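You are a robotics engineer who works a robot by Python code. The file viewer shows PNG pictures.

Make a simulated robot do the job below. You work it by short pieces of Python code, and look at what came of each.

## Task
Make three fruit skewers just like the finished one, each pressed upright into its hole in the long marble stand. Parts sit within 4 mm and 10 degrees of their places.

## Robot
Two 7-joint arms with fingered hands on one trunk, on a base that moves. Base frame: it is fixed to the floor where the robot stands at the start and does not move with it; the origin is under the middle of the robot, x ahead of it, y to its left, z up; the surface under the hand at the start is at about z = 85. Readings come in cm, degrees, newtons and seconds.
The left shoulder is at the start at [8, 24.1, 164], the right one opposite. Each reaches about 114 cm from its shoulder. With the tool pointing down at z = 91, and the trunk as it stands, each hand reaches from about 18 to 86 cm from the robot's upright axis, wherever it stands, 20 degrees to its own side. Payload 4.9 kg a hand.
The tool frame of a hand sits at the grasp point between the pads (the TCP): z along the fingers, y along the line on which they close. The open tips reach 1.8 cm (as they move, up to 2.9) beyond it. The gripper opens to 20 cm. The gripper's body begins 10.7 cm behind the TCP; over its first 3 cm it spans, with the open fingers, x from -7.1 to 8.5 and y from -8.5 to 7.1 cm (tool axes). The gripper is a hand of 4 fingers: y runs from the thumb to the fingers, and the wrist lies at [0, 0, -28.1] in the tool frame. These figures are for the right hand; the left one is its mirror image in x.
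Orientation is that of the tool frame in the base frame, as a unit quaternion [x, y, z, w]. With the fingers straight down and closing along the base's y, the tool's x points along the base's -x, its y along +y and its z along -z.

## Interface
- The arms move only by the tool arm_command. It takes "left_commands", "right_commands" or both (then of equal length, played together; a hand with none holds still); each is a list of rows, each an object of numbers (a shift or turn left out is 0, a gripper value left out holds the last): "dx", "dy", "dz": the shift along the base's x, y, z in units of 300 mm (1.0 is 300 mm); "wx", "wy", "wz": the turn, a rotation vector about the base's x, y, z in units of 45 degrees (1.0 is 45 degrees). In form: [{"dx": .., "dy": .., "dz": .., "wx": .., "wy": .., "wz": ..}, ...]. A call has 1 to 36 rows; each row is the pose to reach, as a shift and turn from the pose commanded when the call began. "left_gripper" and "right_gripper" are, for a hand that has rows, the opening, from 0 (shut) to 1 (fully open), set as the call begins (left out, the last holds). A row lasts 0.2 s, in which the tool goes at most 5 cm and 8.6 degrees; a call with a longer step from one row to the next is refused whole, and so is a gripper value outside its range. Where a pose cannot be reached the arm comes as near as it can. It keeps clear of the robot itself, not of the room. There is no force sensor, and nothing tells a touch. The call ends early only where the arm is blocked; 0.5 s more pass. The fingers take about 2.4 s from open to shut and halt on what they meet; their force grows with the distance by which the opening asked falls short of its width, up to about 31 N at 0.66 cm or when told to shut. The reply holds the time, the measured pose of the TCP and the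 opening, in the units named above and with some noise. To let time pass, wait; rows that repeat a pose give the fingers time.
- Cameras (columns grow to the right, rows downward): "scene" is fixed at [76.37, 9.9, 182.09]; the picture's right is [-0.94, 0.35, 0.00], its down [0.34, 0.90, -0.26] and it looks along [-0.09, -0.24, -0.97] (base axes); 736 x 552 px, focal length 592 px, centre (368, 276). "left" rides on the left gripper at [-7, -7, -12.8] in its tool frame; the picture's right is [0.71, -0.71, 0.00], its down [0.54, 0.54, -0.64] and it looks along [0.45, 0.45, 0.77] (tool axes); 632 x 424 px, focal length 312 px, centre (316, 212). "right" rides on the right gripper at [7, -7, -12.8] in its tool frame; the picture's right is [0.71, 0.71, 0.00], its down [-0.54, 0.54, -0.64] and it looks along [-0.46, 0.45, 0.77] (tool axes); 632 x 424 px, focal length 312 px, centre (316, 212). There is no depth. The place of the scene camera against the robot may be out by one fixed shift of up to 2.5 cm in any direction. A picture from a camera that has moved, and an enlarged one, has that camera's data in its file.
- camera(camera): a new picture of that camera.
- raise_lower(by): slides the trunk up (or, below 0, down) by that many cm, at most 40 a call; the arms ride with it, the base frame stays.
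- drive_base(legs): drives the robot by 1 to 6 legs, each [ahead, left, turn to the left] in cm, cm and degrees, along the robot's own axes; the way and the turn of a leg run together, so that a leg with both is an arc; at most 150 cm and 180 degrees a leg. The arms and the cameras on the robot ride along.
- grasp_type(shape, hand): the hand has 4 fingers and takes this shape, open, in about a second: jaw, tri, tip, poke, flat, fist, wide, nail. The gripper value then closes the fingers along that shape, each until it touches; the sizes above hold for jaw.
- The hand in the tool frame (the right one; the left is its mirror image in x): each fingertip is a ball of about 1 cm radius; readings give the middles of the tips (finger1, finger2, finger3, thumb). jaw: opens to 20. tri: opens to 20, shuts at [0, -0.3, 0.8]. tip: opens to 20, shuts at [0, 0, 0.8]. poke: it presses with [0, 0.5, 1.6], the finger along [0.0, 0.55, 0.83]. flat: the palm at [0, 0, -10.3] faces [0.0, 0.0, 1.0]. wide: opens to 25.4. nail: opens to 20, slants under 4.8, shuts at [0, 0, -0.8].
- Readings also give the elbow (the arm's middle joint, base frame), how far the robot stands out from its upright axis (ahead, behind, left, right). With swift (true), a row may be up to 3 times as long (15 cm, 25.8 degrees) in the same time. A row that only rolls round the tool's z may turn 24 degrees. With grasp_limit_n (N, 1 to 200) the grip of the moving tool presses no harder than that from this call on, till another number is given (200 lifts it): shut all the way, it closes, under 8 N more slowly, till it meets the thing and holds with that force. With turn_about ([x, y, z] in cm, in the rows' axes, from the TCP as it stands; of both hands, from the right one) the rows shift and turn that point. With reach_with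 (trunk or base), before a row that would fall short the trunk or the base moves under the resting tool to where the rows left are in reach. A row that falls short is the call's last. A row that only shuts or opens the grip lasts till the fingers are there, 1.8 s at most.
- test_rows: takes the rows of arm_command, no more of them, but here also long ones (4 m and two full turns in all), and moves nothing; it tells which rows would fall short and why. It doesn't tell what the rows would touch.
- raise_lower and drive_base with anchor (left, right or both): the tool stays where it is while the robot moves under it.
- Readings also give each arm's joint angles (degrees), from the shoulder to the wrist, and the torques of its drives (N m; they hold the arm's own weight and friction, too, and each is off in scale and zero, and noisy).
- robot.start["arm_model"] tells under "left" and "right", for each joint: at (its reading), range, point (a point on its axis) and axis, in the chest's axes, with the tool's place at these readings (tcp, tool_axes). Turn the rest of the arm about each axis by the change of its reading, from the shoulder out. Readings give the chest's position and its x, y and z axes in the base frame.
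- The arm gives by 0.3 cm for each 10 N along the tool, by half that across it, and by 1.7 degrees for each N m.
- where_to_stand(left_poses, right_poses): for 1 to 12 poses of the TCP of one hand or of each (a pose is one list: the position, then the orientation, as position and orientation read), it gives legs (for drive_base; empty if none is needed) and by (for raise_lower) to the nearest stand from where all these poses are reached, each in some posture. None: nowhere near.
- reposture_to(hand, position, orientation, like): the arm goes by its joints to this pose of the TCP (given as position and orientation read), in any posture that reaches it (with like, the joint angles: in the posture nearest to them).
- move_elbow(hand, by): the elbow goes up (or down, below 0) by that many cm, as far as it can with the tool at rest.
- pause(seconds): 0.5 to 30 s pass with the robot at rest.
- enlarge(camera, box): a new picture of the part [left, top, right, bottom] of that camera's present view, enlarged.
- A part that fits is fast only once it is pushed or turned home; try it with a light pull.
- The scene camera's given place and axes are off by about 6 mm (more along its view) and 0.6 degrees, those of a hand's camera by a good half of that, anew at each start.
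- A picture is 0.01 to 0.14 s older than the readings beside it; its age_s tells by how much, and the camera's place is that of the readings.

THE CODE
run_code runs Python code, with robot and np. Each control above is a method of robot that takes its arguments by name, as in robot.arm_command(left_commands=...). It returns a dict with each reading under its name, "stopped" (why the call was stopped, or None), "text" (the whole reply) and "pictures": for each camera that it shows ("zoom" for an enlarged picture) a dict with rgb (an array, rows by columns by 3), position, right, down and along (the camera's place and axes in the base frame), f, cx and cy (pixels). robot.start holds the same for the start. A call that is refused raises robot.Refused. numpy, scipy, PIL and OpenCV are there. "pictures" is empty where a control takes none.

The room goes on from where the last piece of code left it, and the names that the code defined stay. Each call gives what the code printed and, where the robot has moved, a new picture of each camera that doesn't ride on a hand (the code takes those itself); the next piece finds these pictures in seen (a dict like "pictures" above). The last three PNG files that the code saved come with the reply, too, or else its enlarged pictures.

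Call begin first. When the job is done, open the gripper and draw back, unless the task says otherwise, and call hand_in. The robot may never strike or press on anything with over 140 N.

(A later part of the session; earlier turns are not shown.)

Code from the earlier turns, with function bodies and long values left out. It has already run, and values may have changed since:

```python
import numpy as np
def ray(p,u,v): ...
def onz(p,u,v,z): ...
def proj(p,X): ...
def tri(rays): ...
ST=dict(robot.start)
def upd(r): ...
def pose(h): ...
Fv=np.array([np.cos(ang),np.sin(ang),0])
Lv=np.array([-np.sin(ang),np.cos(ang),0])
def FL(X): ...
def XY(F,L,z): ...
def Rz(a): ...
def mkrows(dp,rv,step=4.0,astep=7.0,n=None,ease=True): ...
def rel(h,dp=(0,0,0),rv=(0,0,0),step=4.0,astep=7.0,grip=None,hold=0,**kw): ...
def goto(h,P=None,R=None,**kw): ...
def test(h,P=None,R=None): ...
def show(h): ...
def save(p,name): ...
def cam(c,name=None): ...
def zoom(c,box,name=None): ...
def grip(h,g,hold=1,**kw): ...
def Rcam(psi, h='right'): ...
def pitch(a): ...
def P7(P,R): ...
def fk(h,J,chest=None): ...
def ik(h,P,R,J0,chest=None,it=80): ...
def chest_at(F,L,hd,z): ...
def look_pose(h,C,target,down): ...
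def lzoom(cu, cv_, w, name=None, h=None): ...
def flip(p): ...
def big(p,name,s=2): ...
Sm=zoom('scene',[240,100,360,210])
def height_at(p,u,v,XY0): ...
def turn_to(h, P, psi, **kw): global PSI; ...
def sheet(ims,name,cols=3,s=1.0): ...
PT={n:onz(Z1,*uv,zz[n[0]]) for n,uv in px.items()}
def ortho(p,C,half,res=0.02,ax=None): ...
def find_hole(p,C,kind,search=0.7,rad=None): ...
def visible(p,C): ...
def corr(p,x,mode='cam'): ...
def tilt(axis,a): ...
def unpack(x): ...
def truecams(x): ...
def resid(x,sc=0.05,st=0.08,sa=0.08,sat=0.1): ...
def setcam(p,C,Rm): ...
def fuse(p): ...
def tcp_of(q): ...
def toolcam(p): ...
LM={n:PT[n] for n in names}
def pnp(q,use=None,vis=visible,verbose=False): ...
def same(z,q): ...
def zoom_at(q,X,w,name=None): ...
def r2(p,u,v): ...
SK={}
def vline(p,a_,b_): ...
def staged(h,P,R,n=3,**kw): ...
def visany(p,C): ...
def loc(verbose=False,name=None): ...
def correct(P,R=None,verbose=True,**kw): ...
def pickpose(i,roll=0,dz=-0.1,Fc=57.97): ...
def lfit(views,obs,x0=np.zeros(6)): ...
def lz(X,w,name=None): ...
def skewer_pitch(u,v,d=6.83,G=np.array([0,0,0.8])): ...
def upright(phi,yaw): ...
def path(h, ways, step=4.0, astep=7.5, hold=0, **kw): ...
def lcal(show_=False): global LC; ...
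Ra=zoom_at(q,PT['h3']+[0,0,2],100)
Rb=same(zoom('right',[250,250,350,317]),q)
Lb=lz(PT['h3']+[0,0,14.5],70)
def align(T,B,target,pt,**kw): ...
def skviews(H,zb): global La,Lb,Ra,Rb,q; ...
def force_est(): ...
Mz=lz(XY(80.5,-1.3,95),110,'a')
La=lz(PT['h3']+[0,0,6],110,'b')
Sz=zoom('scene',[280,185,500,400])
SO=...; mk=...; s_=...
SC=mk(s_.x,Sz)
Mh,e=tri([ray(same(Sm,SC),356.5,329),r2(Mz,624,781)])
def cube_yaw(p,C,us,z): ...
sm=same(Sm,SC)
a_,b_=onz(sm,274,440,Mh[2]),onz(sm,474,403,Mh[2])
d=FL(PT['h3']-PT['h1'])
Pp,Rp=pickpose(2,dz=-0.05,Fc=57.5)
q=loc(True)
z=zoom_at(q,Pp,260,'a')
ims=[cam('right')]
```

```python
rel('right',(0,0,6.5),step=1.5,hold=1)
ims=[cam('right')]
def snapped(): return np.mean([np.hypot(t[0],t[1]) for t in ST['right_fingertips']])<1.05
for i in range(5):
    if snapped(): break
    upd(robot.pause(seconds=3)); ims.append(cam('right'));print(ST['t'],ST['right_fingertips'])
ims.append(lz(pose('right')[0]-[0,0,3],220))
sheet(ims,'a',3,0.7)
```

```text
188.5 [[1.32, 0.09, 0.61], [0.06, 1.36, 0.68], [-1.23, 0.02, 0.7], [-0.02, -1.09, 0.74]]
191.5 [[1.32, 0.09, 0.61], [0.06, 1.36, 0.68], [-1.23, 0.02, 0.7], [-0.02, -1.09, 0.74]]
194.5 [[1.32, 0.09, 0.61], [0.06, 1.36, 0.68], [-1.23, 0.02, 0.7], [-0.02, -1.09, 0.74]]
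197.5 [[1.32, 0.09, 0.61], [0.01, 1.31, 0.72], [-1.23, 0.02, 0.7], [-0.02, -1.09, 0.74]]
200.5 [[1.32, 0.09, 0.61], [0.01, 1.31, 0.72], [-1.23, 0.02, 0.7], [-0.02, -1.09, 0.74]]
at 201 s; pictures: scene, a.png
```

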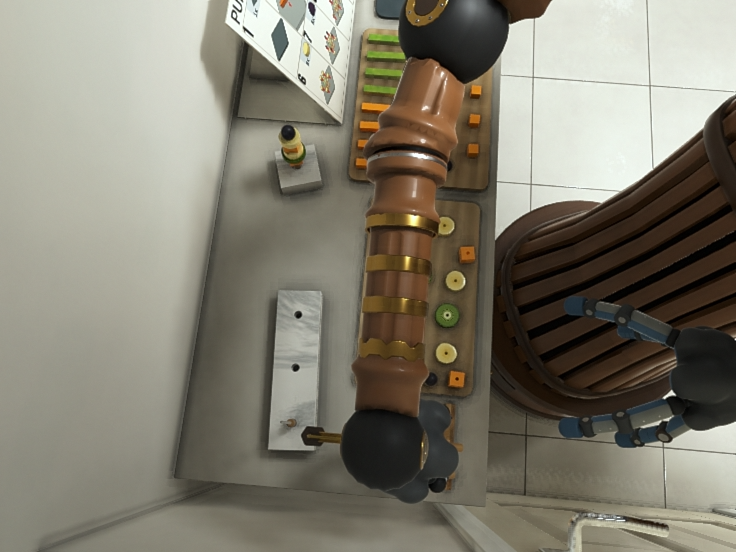

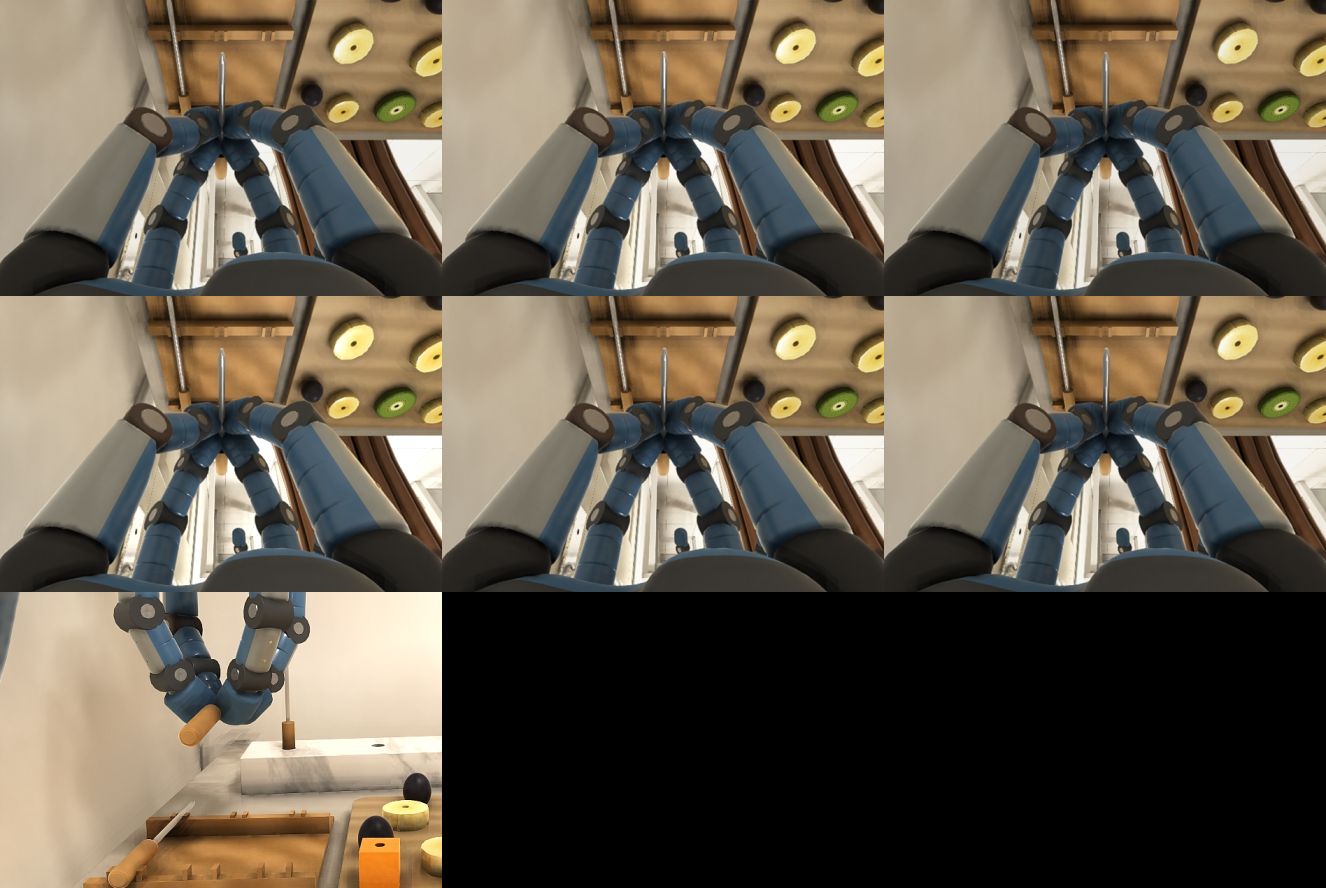

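```python
Ru=upright(16,60); G=PT['h2']+[0,0,9.0]; Pu=G-0.8*Ru.apply([0,0,1])
p0,q0=pose('right')
ways=[(XY(60,36,100),None),(XY(67,31,101),Rz(30)*pitch(35)*Rcam(0)),(XY(72,31,100),Ru),(Pu,Ru)]
print(path('right',ways,dry=True,astep=5,step=2.5)['text'][:200])
r=path('right',ways,astep=5,step=2.5);show('right');print(ST['t'],ST['right_fingertips'])
q=loc(True,'a')
La=lz(G,170,'b')
```

```text
every row is in reach
right fingertips at the last pose, as now bent (base frame): [[84.0, -4.2, 98.3], [83.6, -4.5, 96.5], [82.6, -3.0, 96.6], [83.1, -2.7, 98.1]]
right pos [82.82 -3.83 97.54] FL [76.23 32.6  97.54] x [ 0.56 -0.47  0.68] y [ 0.24 -0.69 -0.68] z [ 0.79  0.54 -0.28] w 0.76 elbowFL [ 56.51 -26.43 125.96] J [49.1, 49.2, -122.9, 87.7, -63.7, -24.8, -107.5]
207.2 [[0.99, -0.35, 0.54], [-0.08, 0.98, 0.49], [-0.73, 0.06, 0.52], [0.03, -0.83, 0.61]]
at 207 s; pictures: scene, a.png, b.png
```

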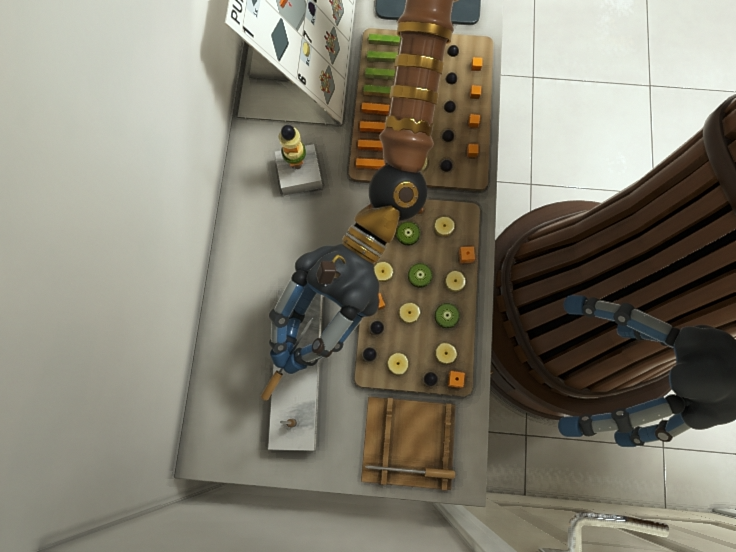

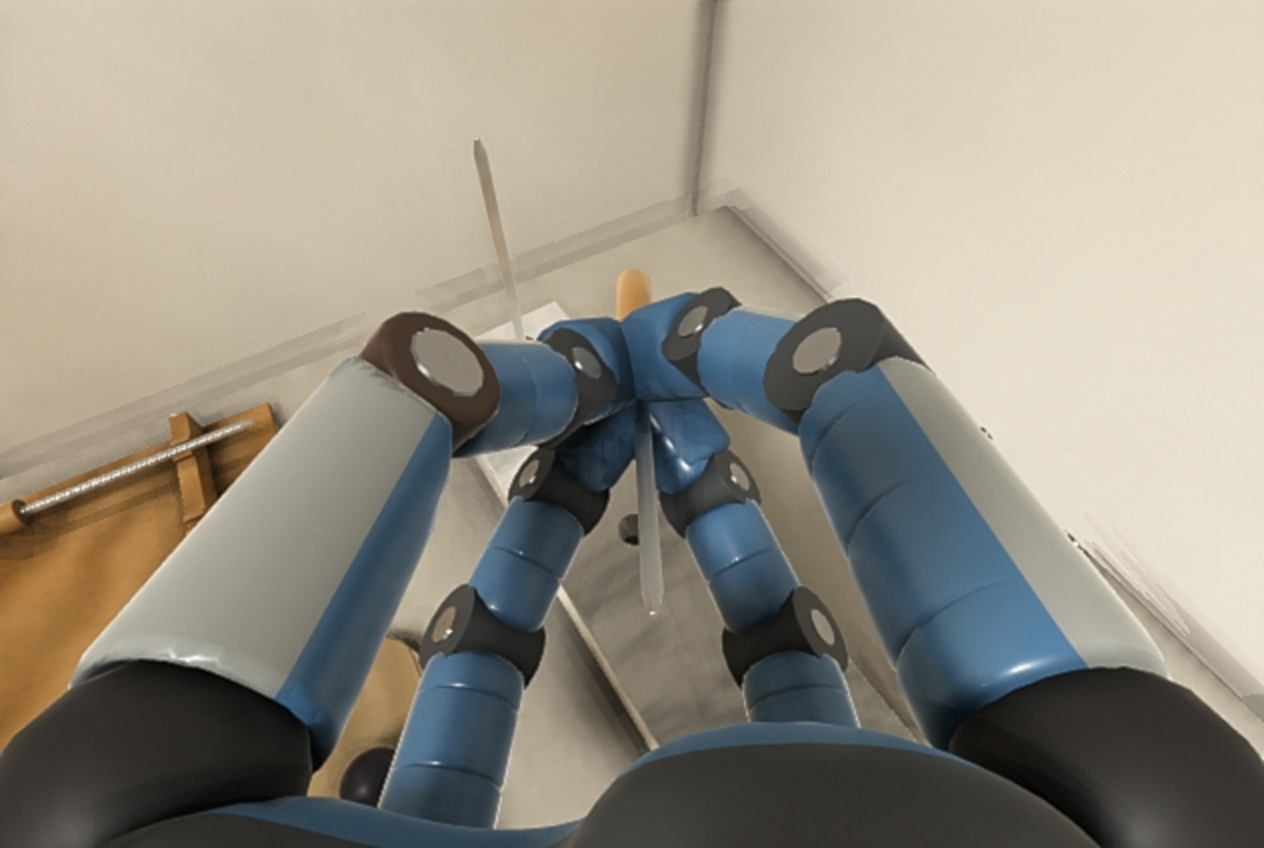

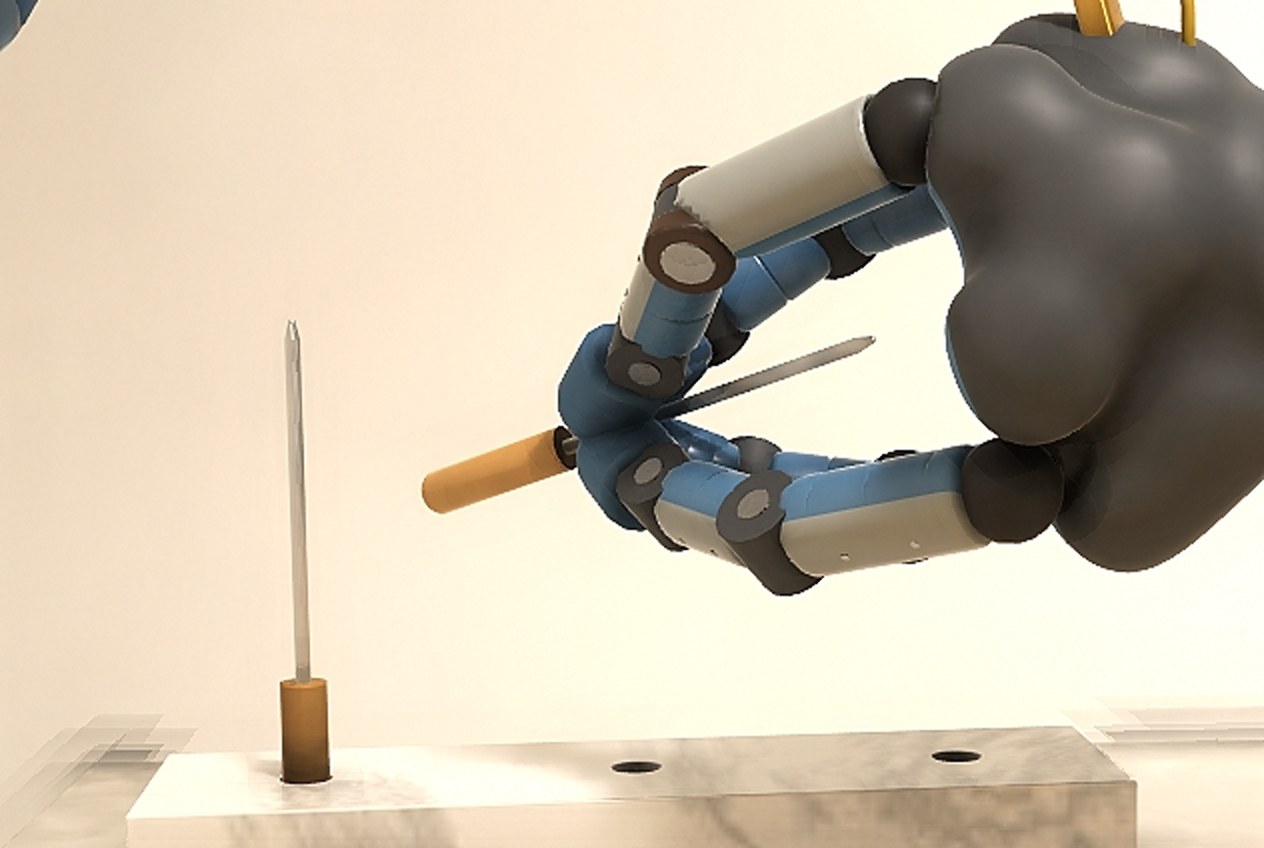

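```python
H=PT['h2'];Rv=Rcam(-90); Pv=H+[0,0,10.5]
ways=[(Pv+[0,0,2]-4*Lv-2*Fv,Rz(20)*pitch(45)*Rcam(0)),(Pv+[0,0,2]-3*Lv,Rz(-30)*pitch(15)*Rcam(0)),(Pv,Rv)]
print(path('right',ways,dry=True,astep=6)['text'][:200])
r=path('right',ways,astep=6,hold=1);show('right');print(ST['t'],ST['right_fingertips'],ST['right_width']);PSI=-90
def skviews(H,zb):
    global q,Ra,Rb,La,Lb
    lcal()
    q=loc(True)
    Ra=zoom_at(q,H+[0,0,zb*0.6],90)
    Rb=same(zoom('right',[256,260,376,340]),q)
    La=lz(H+[0,0,zb*0.6],55)
    Lb=lz(H+[0,0,zb+12],55)
    sheet([Ra,Rb,La,Lb],'a',2)
skviews(H,3.2)
```

```text
every row is in reach
right fingertips at the last pose, as now bent (base frame): [[82.4, -4.2, 98.5], [83.0, -2.6, 98.5], [83.9, -3.3, 98.5], [83.5, -4.4, 98.4]]
right pos [83.17 -3.54 99.1 ] FL [76.42 33.01 99.1 ] x [-0.94 -0.33  0.  ] y [-0.33  0.94  0.  ] z [-0. -0. -1.] w 0.75 elbowFL [ 56.61  -3.83 126.31] J [8.0, 43.5, -54.8, 68.8, 34.6, -96.2, -70.4]
214.6 [[1.06, -0.25, 0.58], [-0.22, 0.99, 0.6], [-0.7, 0.12, 0.47], [0.04, -0.7, 0.56]] 0.75
left fit 20 [-0.01 -0.03  0.02 -0.01 -0.01  0.02] 0.11974329185233047
pnp ['b6', 'h2'] [ 0.03 -0.02  0.02 -0.   -0.   -0.01] 0.21617711937892636
at 215 s; pictures: scene, a.png
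```

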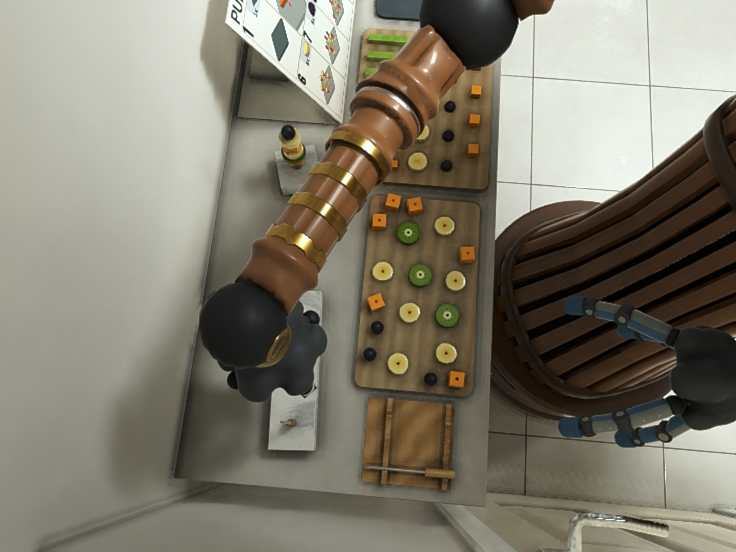

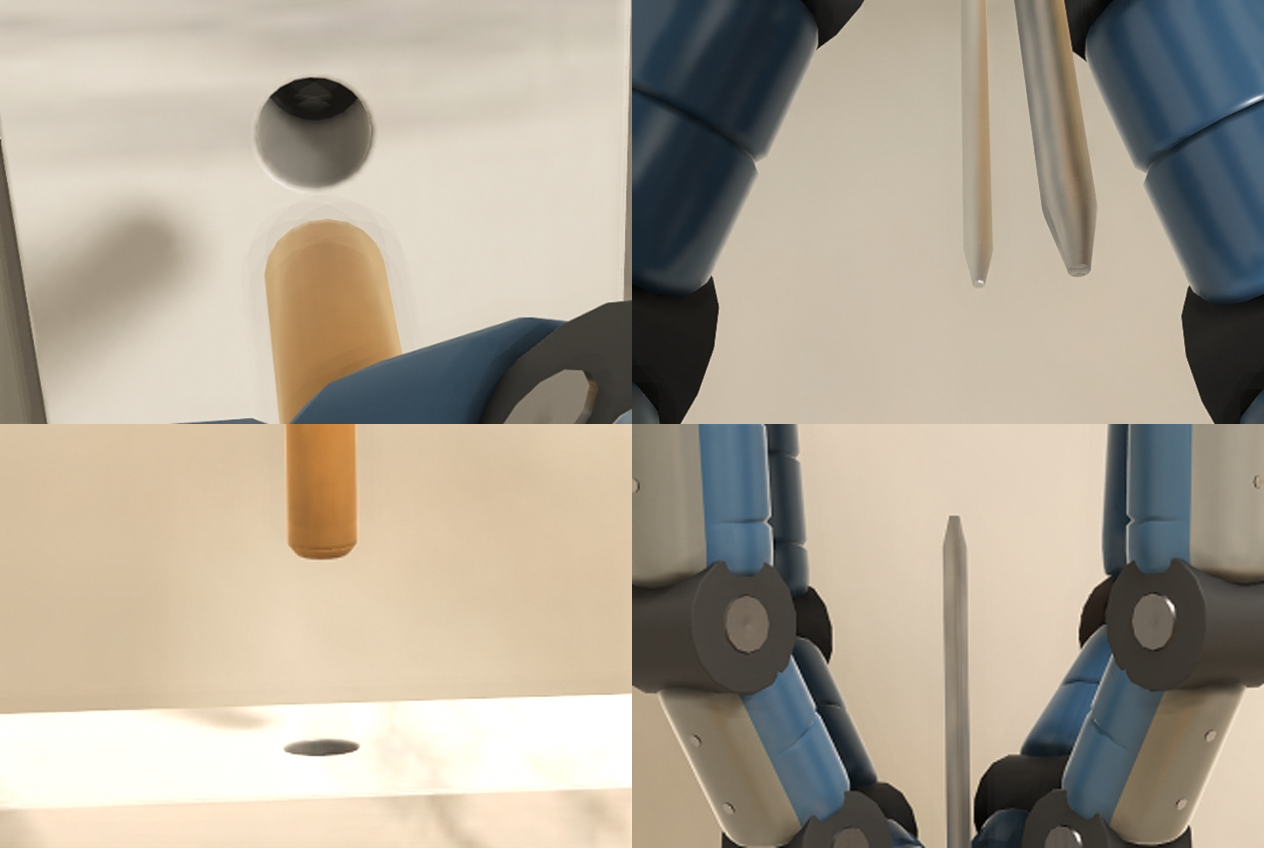

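```python
def skmeas(rt,lt,rb,lb):
    T,e=tri([ray(Rb,*rt),ray(Lb,*lt)]);B,e2=tri([ray(Ra,*rb),ray(La,*lb)])
    print('tip',FL(T-H),e[0],'bottom',FL(B-H),e2[0],np.linalg.norm(T-B))
    ax=(T-B)/np.linalg.norm(T-B);print('tilt',np.degrees(FL(ax)[:2]));return T,B
T,B=skmeas((1079-632,270),(954.5-632,516-424),(324.5,275),(322.5,544-424))
pt,qt=tcp_of(q)
align(T,B,H+[0,0,0.65],pt,step=0.8,astep=1.5,hold=2)
skviews(H,0.6)
```

```text
tip [-1.01 -0.13 17.1 ] 0.002326504982660697 bottom [-0.11 -0.07  3.53] 0.008170083809263666 13.599754432484046
tilt [-3.78 -0.23]
left fit 20 [ 0.01  0.02 -0.   -0.01  0.02 -0.01] 0.12335145657232259
pnp ['b6'] [ 0.01 -0.03 -0.03  0.01 -0.01 -0.01] 0.0939526933667878
at 216 s; pictures: scene, a.png
```

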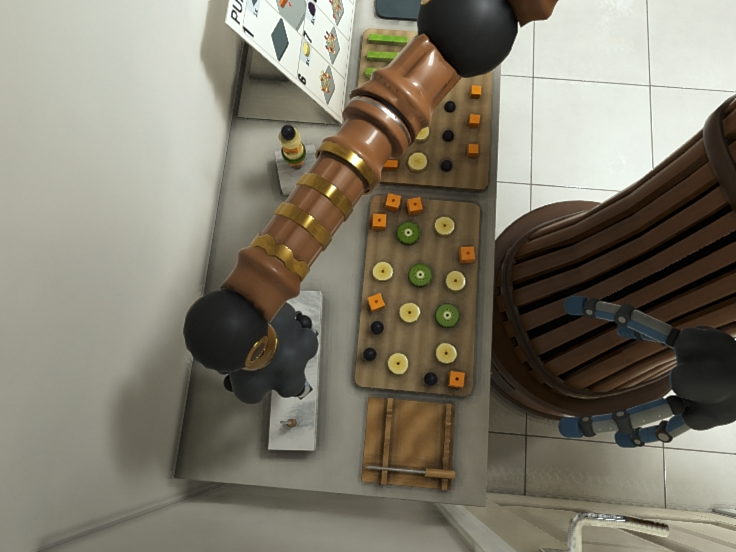

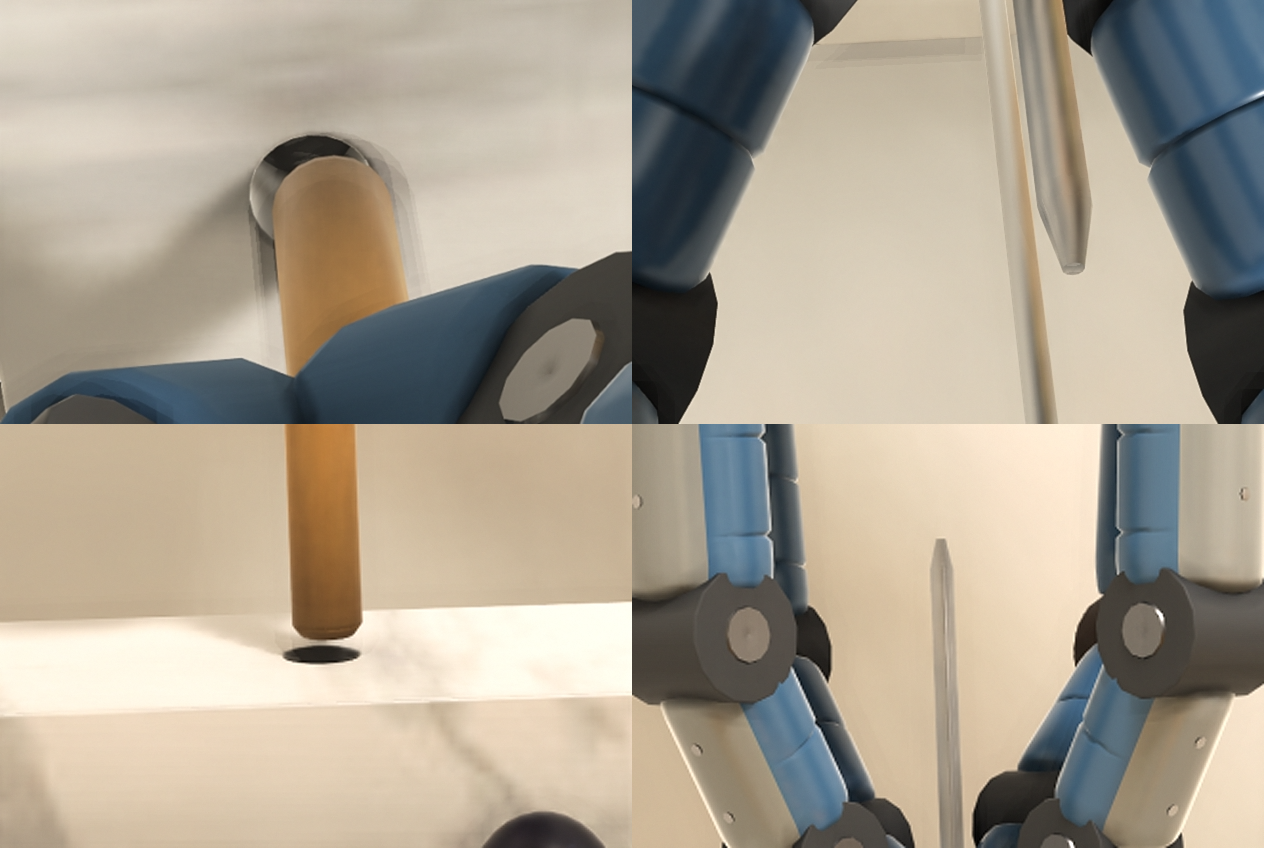

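```python
rel('right',0.19*Fv+0.10*Lv+[0,0,-0.1],hold=2)
skviews(H,0.5)
```

```text
left fit 20 [ 0.01 -0.   -0.    0.   -0.   -0.  ] 0.11663473641621636
pnp ['b6'] [ 0.03  0.05  0.01 -0.01 -0.01  0.01] 0.13345105316588501
at 218 s; pictures: scene, a.png
```

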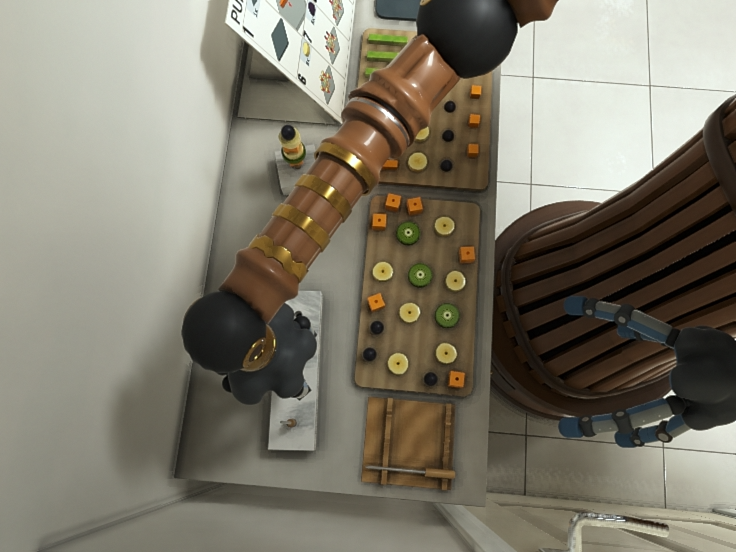

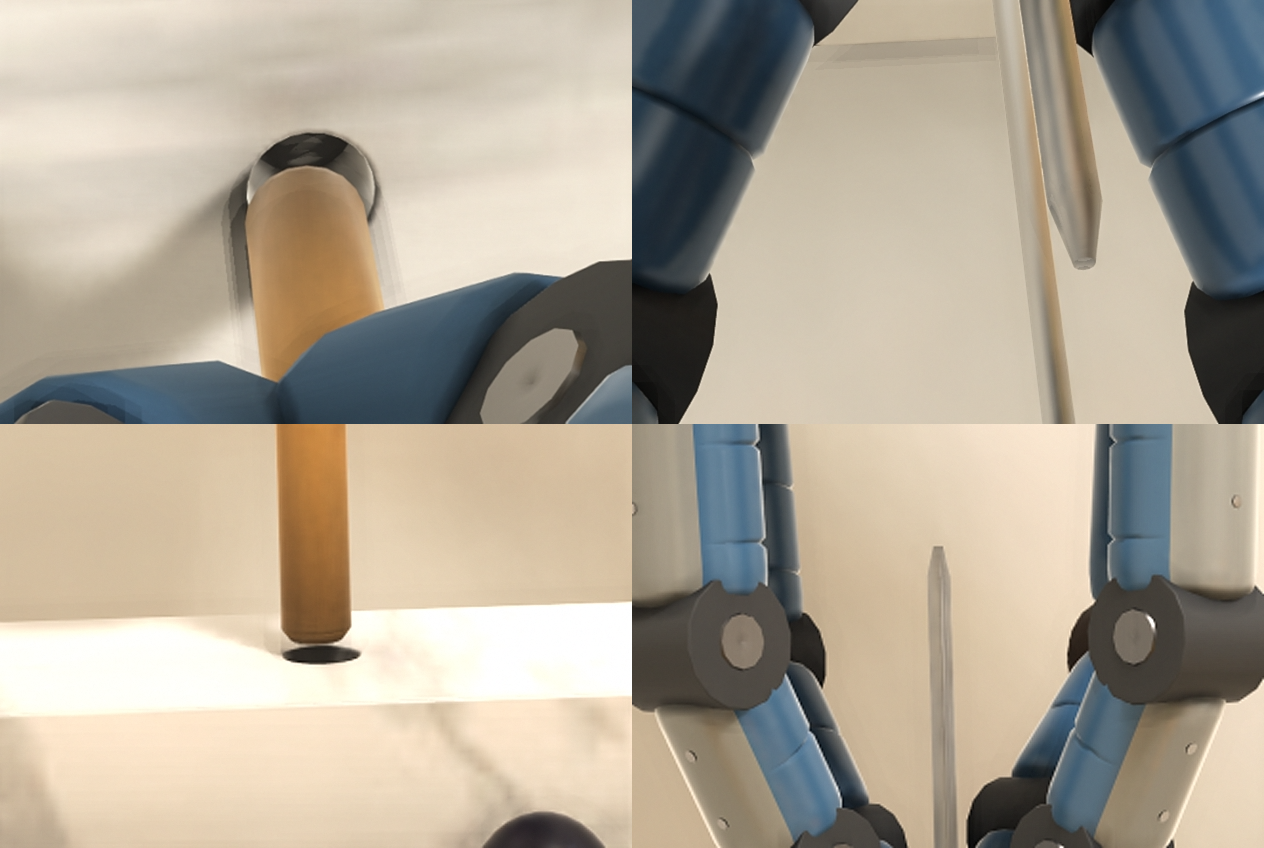

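```python
ims=[]
rel('right',-0.06*Fv-0.06*Lv,hold=1)
for d in [0.9,1.35,0.3,0.3]:
    rel('right',[0,0,-d],step=0.25 if d>0.5 else 0.15,hold=2); print(FL(pose('right')[0]),ST['right_joint torques'],ST['right_fingertips'])
    ims.append(lz(H+[0,0,2.5],70))
sheet(ims,'a',2)
print([proj(ims[3],H+[0,0,z]) for z in (0,2.5)])
```

```text
[77.2  33.18 95.06] [-0.81, 31.01, 10.29, 14.41, 0.24, -0.24, 0.05] [[1.08, -0.23, 0.55], [-0.07, 1.17, 0.57], [-0.87, 0.14, 0.64], [0.01, -0.69, 0.62]]
[77.42 33.18 93.78] [-0.5, 31.8, 10.16, 12.8, 0.17, -0.1, -0.05] [[1.08, -0.23, 0.55], [0.01, 1.19, 0.55], [-0.87, 0.14, 0.64], [0.01, -0.69, 0.62]]
[77.1  33.06 93.61] [-0.83, 30.38, 10.17, 12.59, -0.29, 0.58, -0.04] [[1.14, -0.28, 0.52], [0.01, 1.19, 0.55], [-0.87, 0.14, 0.64], [-0.05, -0.59, 0.63]]
[77.21 33.13 93.31] [-0.51, 28.94, 9.99, 10.48, -0.62, 0.4, -0.04] [[1.14, -0.28, 0.52], [0.01, 1.19, 0.55], [-0.87, 0.14, 0.64], [-0.05, -0.59, 0.63]]
[array([315.65, 326.64]), array([313.79, 212.53])]
at 224 s; pictures: scene, a.png
```

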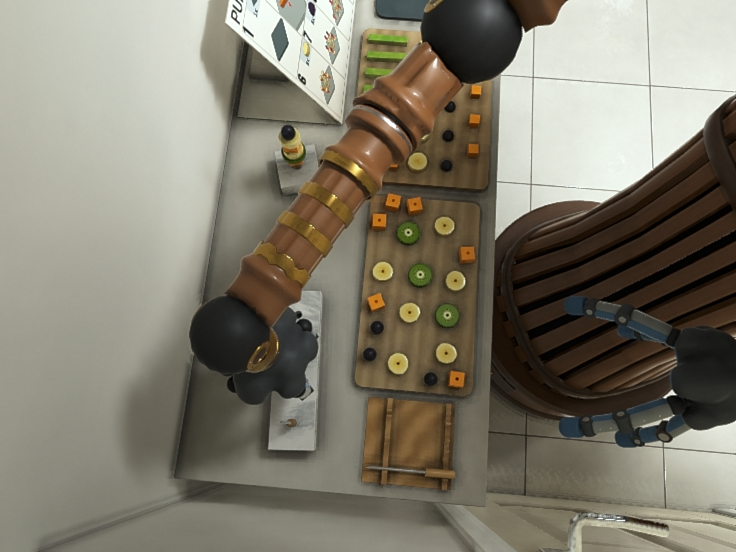

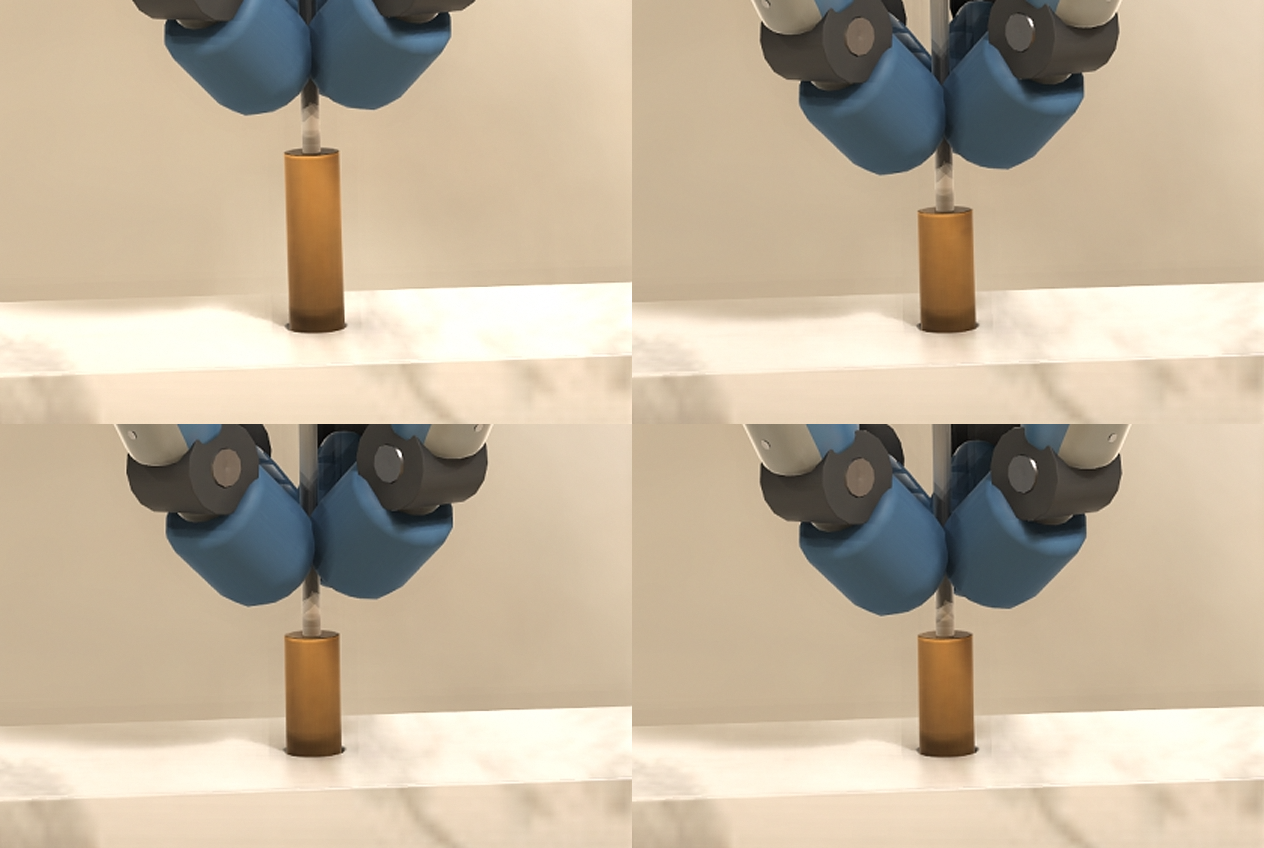

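```python
ims=[]
for d in [-0.5,0.35,0.2,0.2]:
    rel('right',[0,0,d],step=0.17,hold=2); print(FL(pose('right')[0]),ST['right_joint torques'],ST['right_fingertips'])
    ims.append(lz(H+[0,0,2.5],70))
sheet(ims,'a',2)
```

```text
[77.29 33.13 92.93] [-0.34, 27.5, 9.3, 10.69, -0.23, 0.17, -0.1] [[1.14, -0.28, 0.52], [0.01, 1.19, 0.55], [-0.87, 0.14, 0.64], [-0.05, -0.59, 0.63]]
[77.22 33.02 93.11] [-0.39, 30.18, 10.2, 12.02, -0.43, 0.13, 0.04] [[1.14, -0.28, 0.52], [0.01, 1.19, 0.55], [-0.87, 0.14, 0.64], [-0.05, -0.59, 0.63]]
[77.19 33.04 93.19] [-0.35, 31.88, 11.62, 14.24, 0.16, -0.06, 0.02] [[1.06, -0.26, 0.46], [0.01, 1.19, 0.55], [-0.96, 0.16, 0.6], [-0.05, -0.59, 0.63]]
[77.16 33.05 93.21] [0.2, 33.6, 12.21, 15.34, 0.16, -0.18, -0.1] [[0.91, -0.36, 0.54], [0.04, 1.28, 0.77], [-0.96, 0.16, 0.6], [-0.05, -0.59, 0.63]]
at 228 s; pictures: scene, a.png
```

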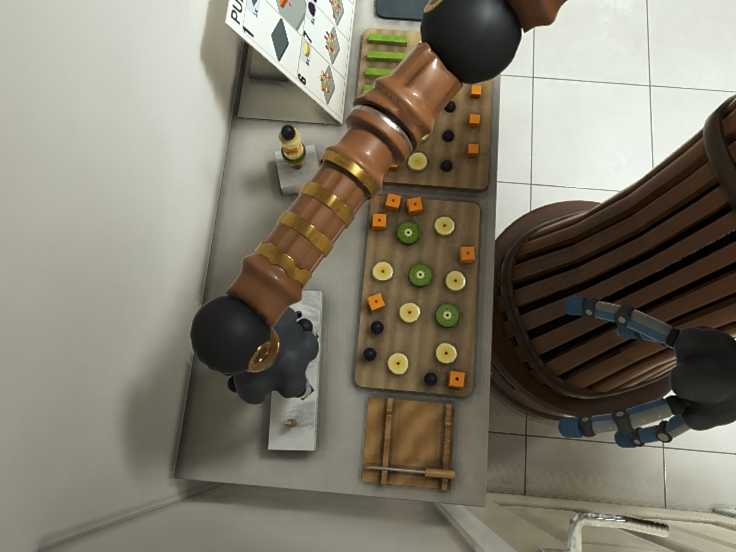

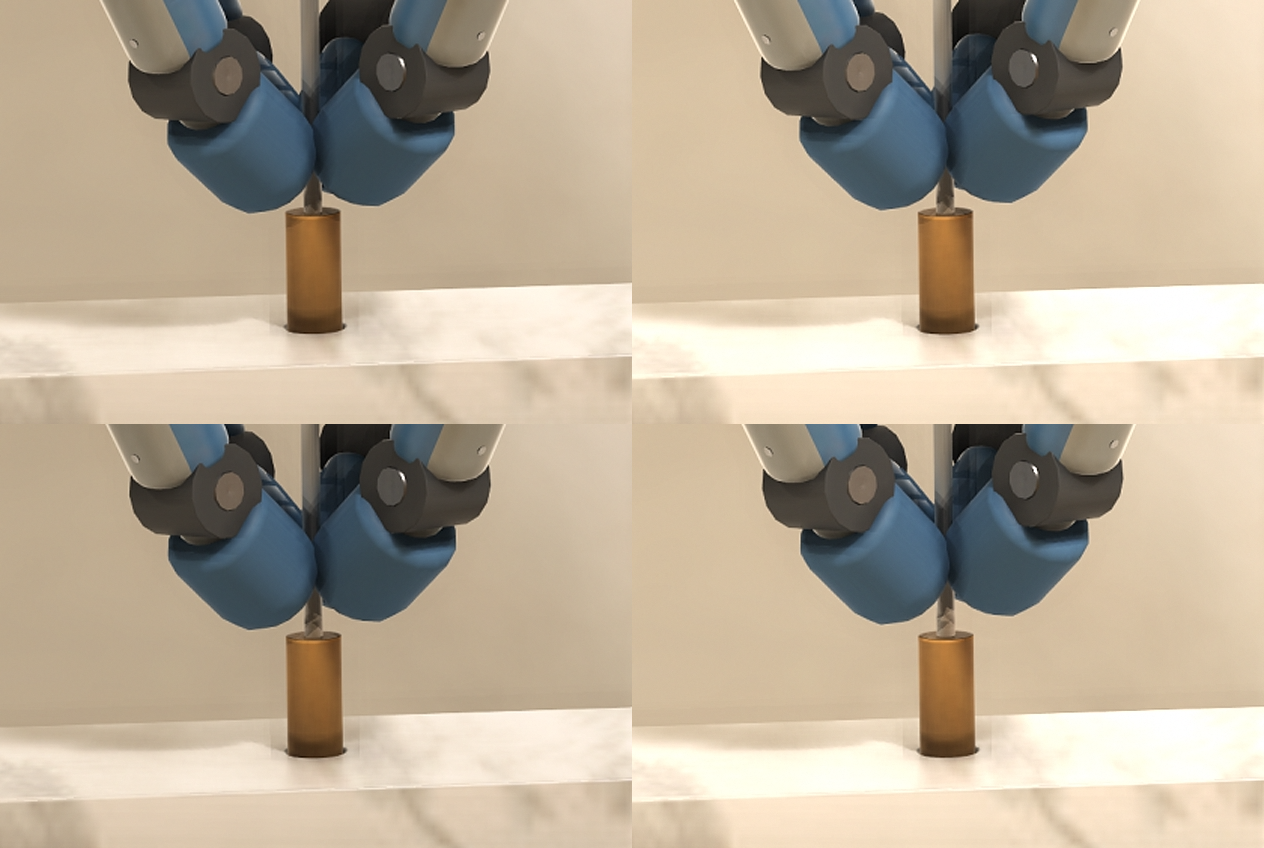

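```python
rel('right',[0,0,-0.2],step=0.15,hold=1)
grip('right',0.22,hold=4,grasp_limit_n=12);print(ST['right_fingertips'])
rel('right',[0,0,13],step=2);del LM['h2']
goto('right',XY(64,34,107),Rcam(-135));PSI=-135
q=loc(True,'a')
lcal(); Lw=lz(XY(90,48,97),200,'b')
```

```text
[[3.17, 0.05, 0.86], [-0.04, 3.27, 0.9], [-3.22, 0.0, 0.83], [0.08, -3.15, 0.81]]
pnp ['b6', 'h1'] [-0.07  0.09  0.1   0.    0.01  0.02] 0.9098910078978406
left fit 18 [-0.02  0.04  0.    0.02  0.02 -0.01] 0.16602590560640354
at 234 s; pictures: scene, a.png, b.png
```

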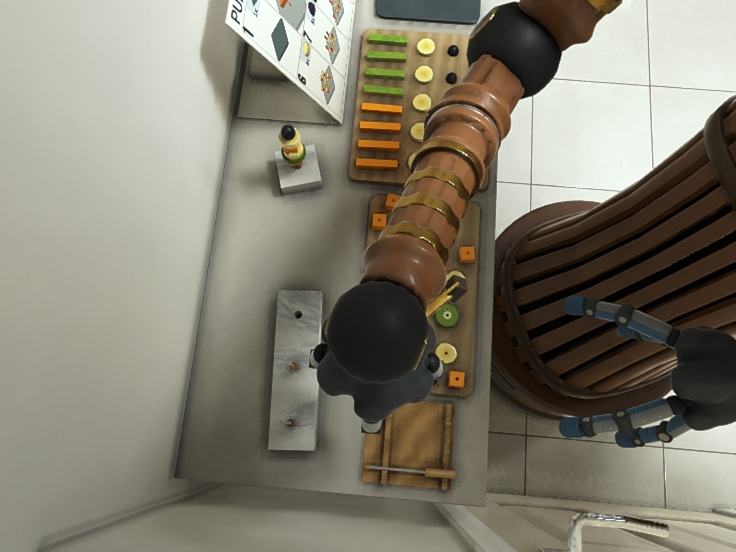

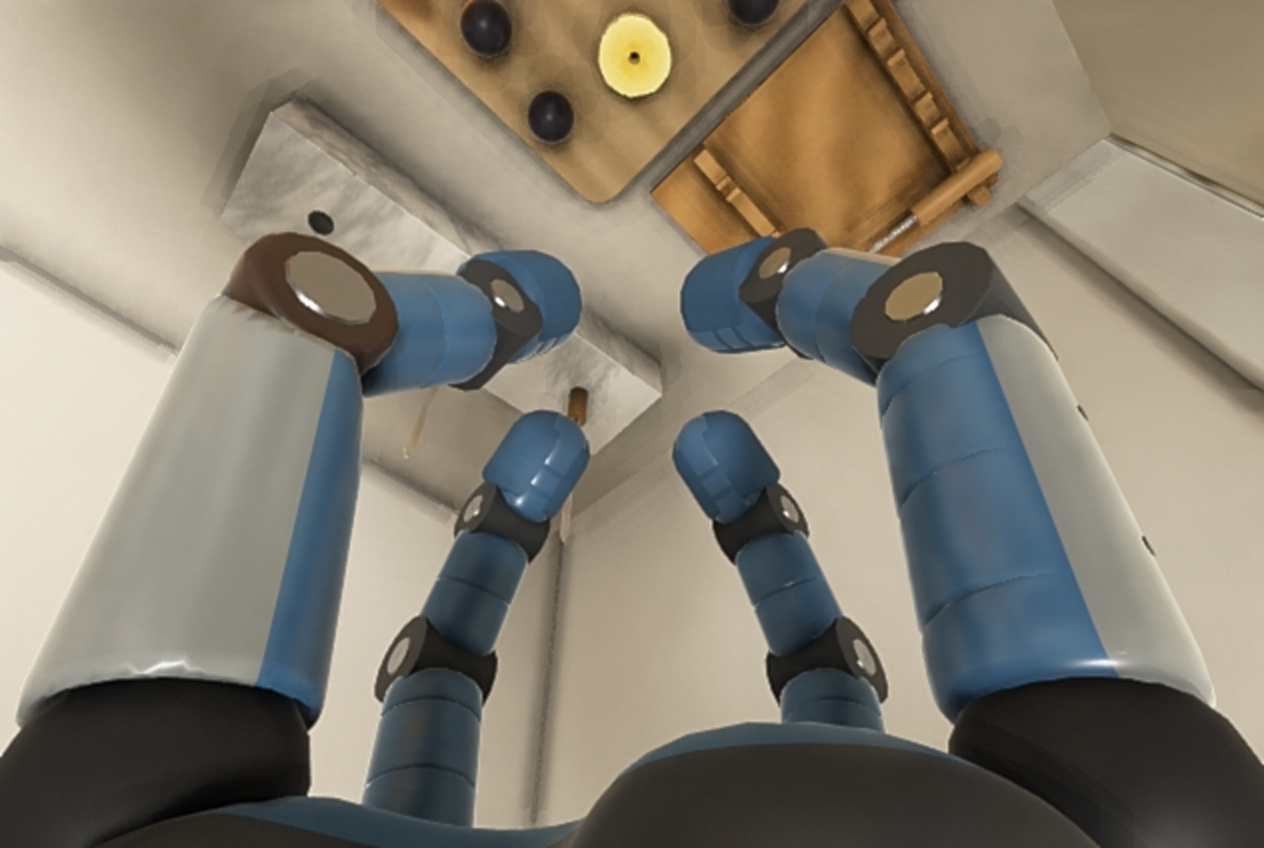

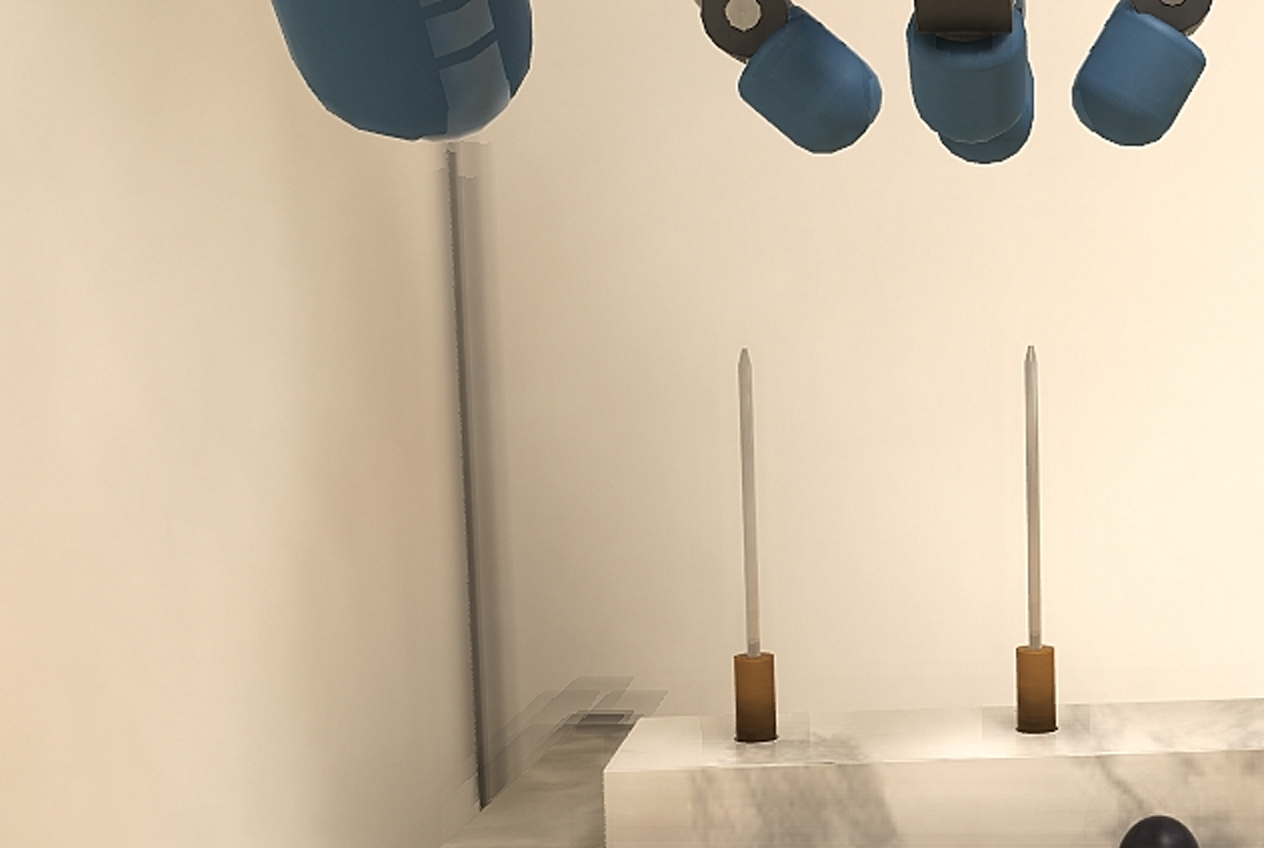

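```python
n1,o1=vline(q,(558/2,550/2),(535/2,820/2));n2,o2=vline(Lw,(451/2,160/2),(483/2,805/2))
xy=np.linalg.solve(np.array([n1[:2],n2[:2]]),np.array([n1[:2]@o1[:2],n2[:2]@o2[:2]]));print('corner',FL(np.r_[xy,0]),n1[2],n2[2])
Pp,Rp=pickpose(3,roll=6,dz=-0.05,Fc=57.5)
print('tool z in FL',FL(Rp.apply([0,0,1])))
```

```text
corner [93.34 55.06  0.  ] 0.0205263034630257 -0.0015468245785954684
tool z in FL [-0.17  0.1  -0.98]
at 234 s; pictures: none, as the robot has not moved
```

```python
r=grip('right',0.115,hold=3)
turn_to('right',XY(59,38,106),-20)
goto('right',Pp+[0,0,9]-3*Lv,Rp);PSI=0
print(ST['right_width'],ST['right_fingertips']);show('right')
correct(Pp+[0,0,3],Rp,step=1.5)
correct(Pp+[0,0,1.2]-0.12*Lv,Rp,step=1)
q=loc(True); print(FL(tcp_of(q)[0]-Pp),ST['right_fingertips'])
z=zoom_at(q,Pp,260,'a'); print(proj(z,SK[3][1])*2)
show('right')
save(flip(cam('left')),'b')
```

```text
2.35 [[2.07, -0.11, 0.77], [0.01, 2.06, 0.83], [-2.13, 0.03, 0.76], [0.03, -2.15, 0.8]]
right pos [71.14 14.42 96.77] FL [57.77 43.94 96.77] x [ 0.33 -0.93 -0.19] y [-0.94 -0.34  0.05] z [-0.11  0.16 -0.98] w 2.35 elbowFL [ 56.    -0.06 127.24] J [2.4, 46.3, -71.4, 72.4, 53.4, -85.6, -141.0]
pnp ['k3', 'b5', 'b6'] [ 0.05  0.12 -0.04  0.01 -0.02 -0.01] 0.8617507184442275
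corr [-0.11  2.96 -5.95] [ 0.32  0.23 -0.03]
pnp ['b5'] [ 0.02  0.02 -0.05  0.01 -0.01 -0.01] 0.12016878926914387
corr [ 0.1  -0.12 -1.86] [-0.21  0.23  0.15]
pnp ['b5'] [-0.04  0.05  0.03 -0.01 -0.01  0.01] 0.1339724634686945
[-0.06 -0.08  1.18] [[2.07, -0.11, 0.77], [0.01, 2.06, 0.83], [-2.13, 0.03, 0.76], [0.03, -2.15, 0.8]]
[630.6  524.57]
right pos [72.31 17.26 88.92] FL [57.59 47.01 88.92] x [ 0.32 -0.92 -0.2 ] y [-0.94 -0.34  0.05] z [-0.12  0.17 -0.98] w 2.35 elbowFL [ 53.25   4.83 127.63] J [-7.0, 46.4, -68.7, 54.7, 55.0, -75.2, -147.6]
at 243 s; pictures: scene, a.png, b.png
```

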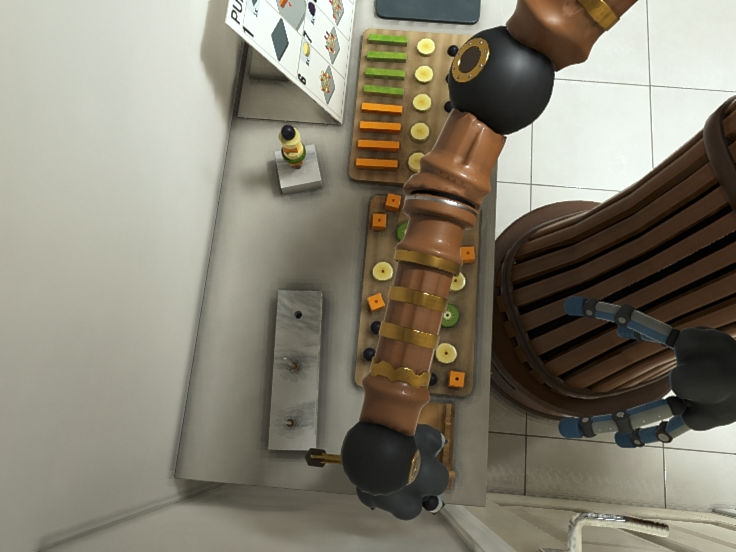

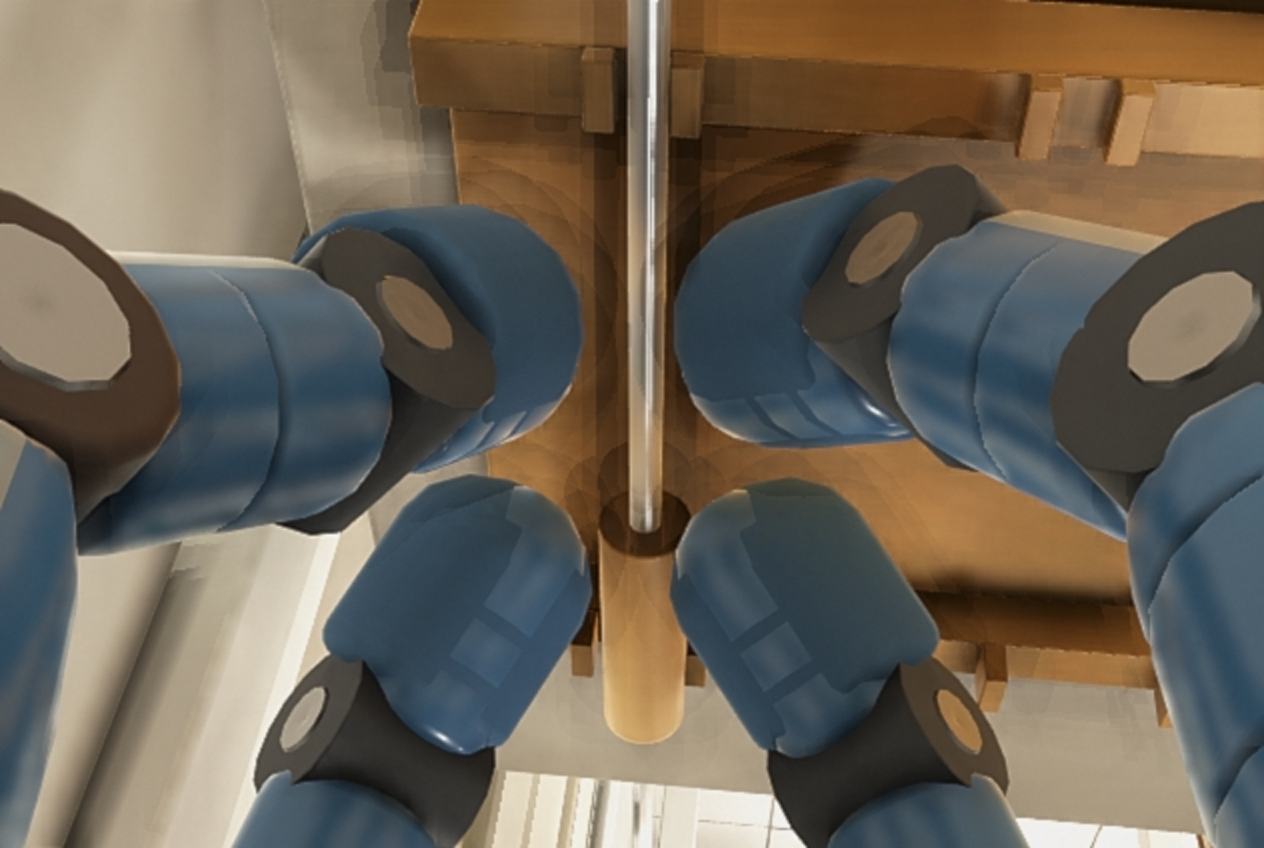

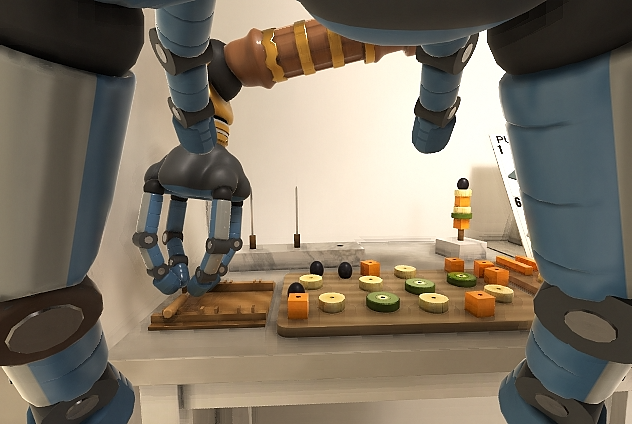

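```python
rel('right',-0.06*Lv+0.04*Fv+[0,0,-1.2],step=0.5,hold=1)
q=loc(True); print(FL(tcp_of(q)[0]-Pp),ST['right_fingertips'])
z=zoom_at(q,Pp,260,'a')
Lp=lz(Pp,130,'b')
```

```text
[-0.01 -0.06 -0.07] [[2.04, -0.03, 0.74], [0.01, 2.06, 0.83], [-2.13, 0.03, 0.76], [0.03, -2.15, 0.8]]
at 244 s; pictures: scene, a.png, b.png
```

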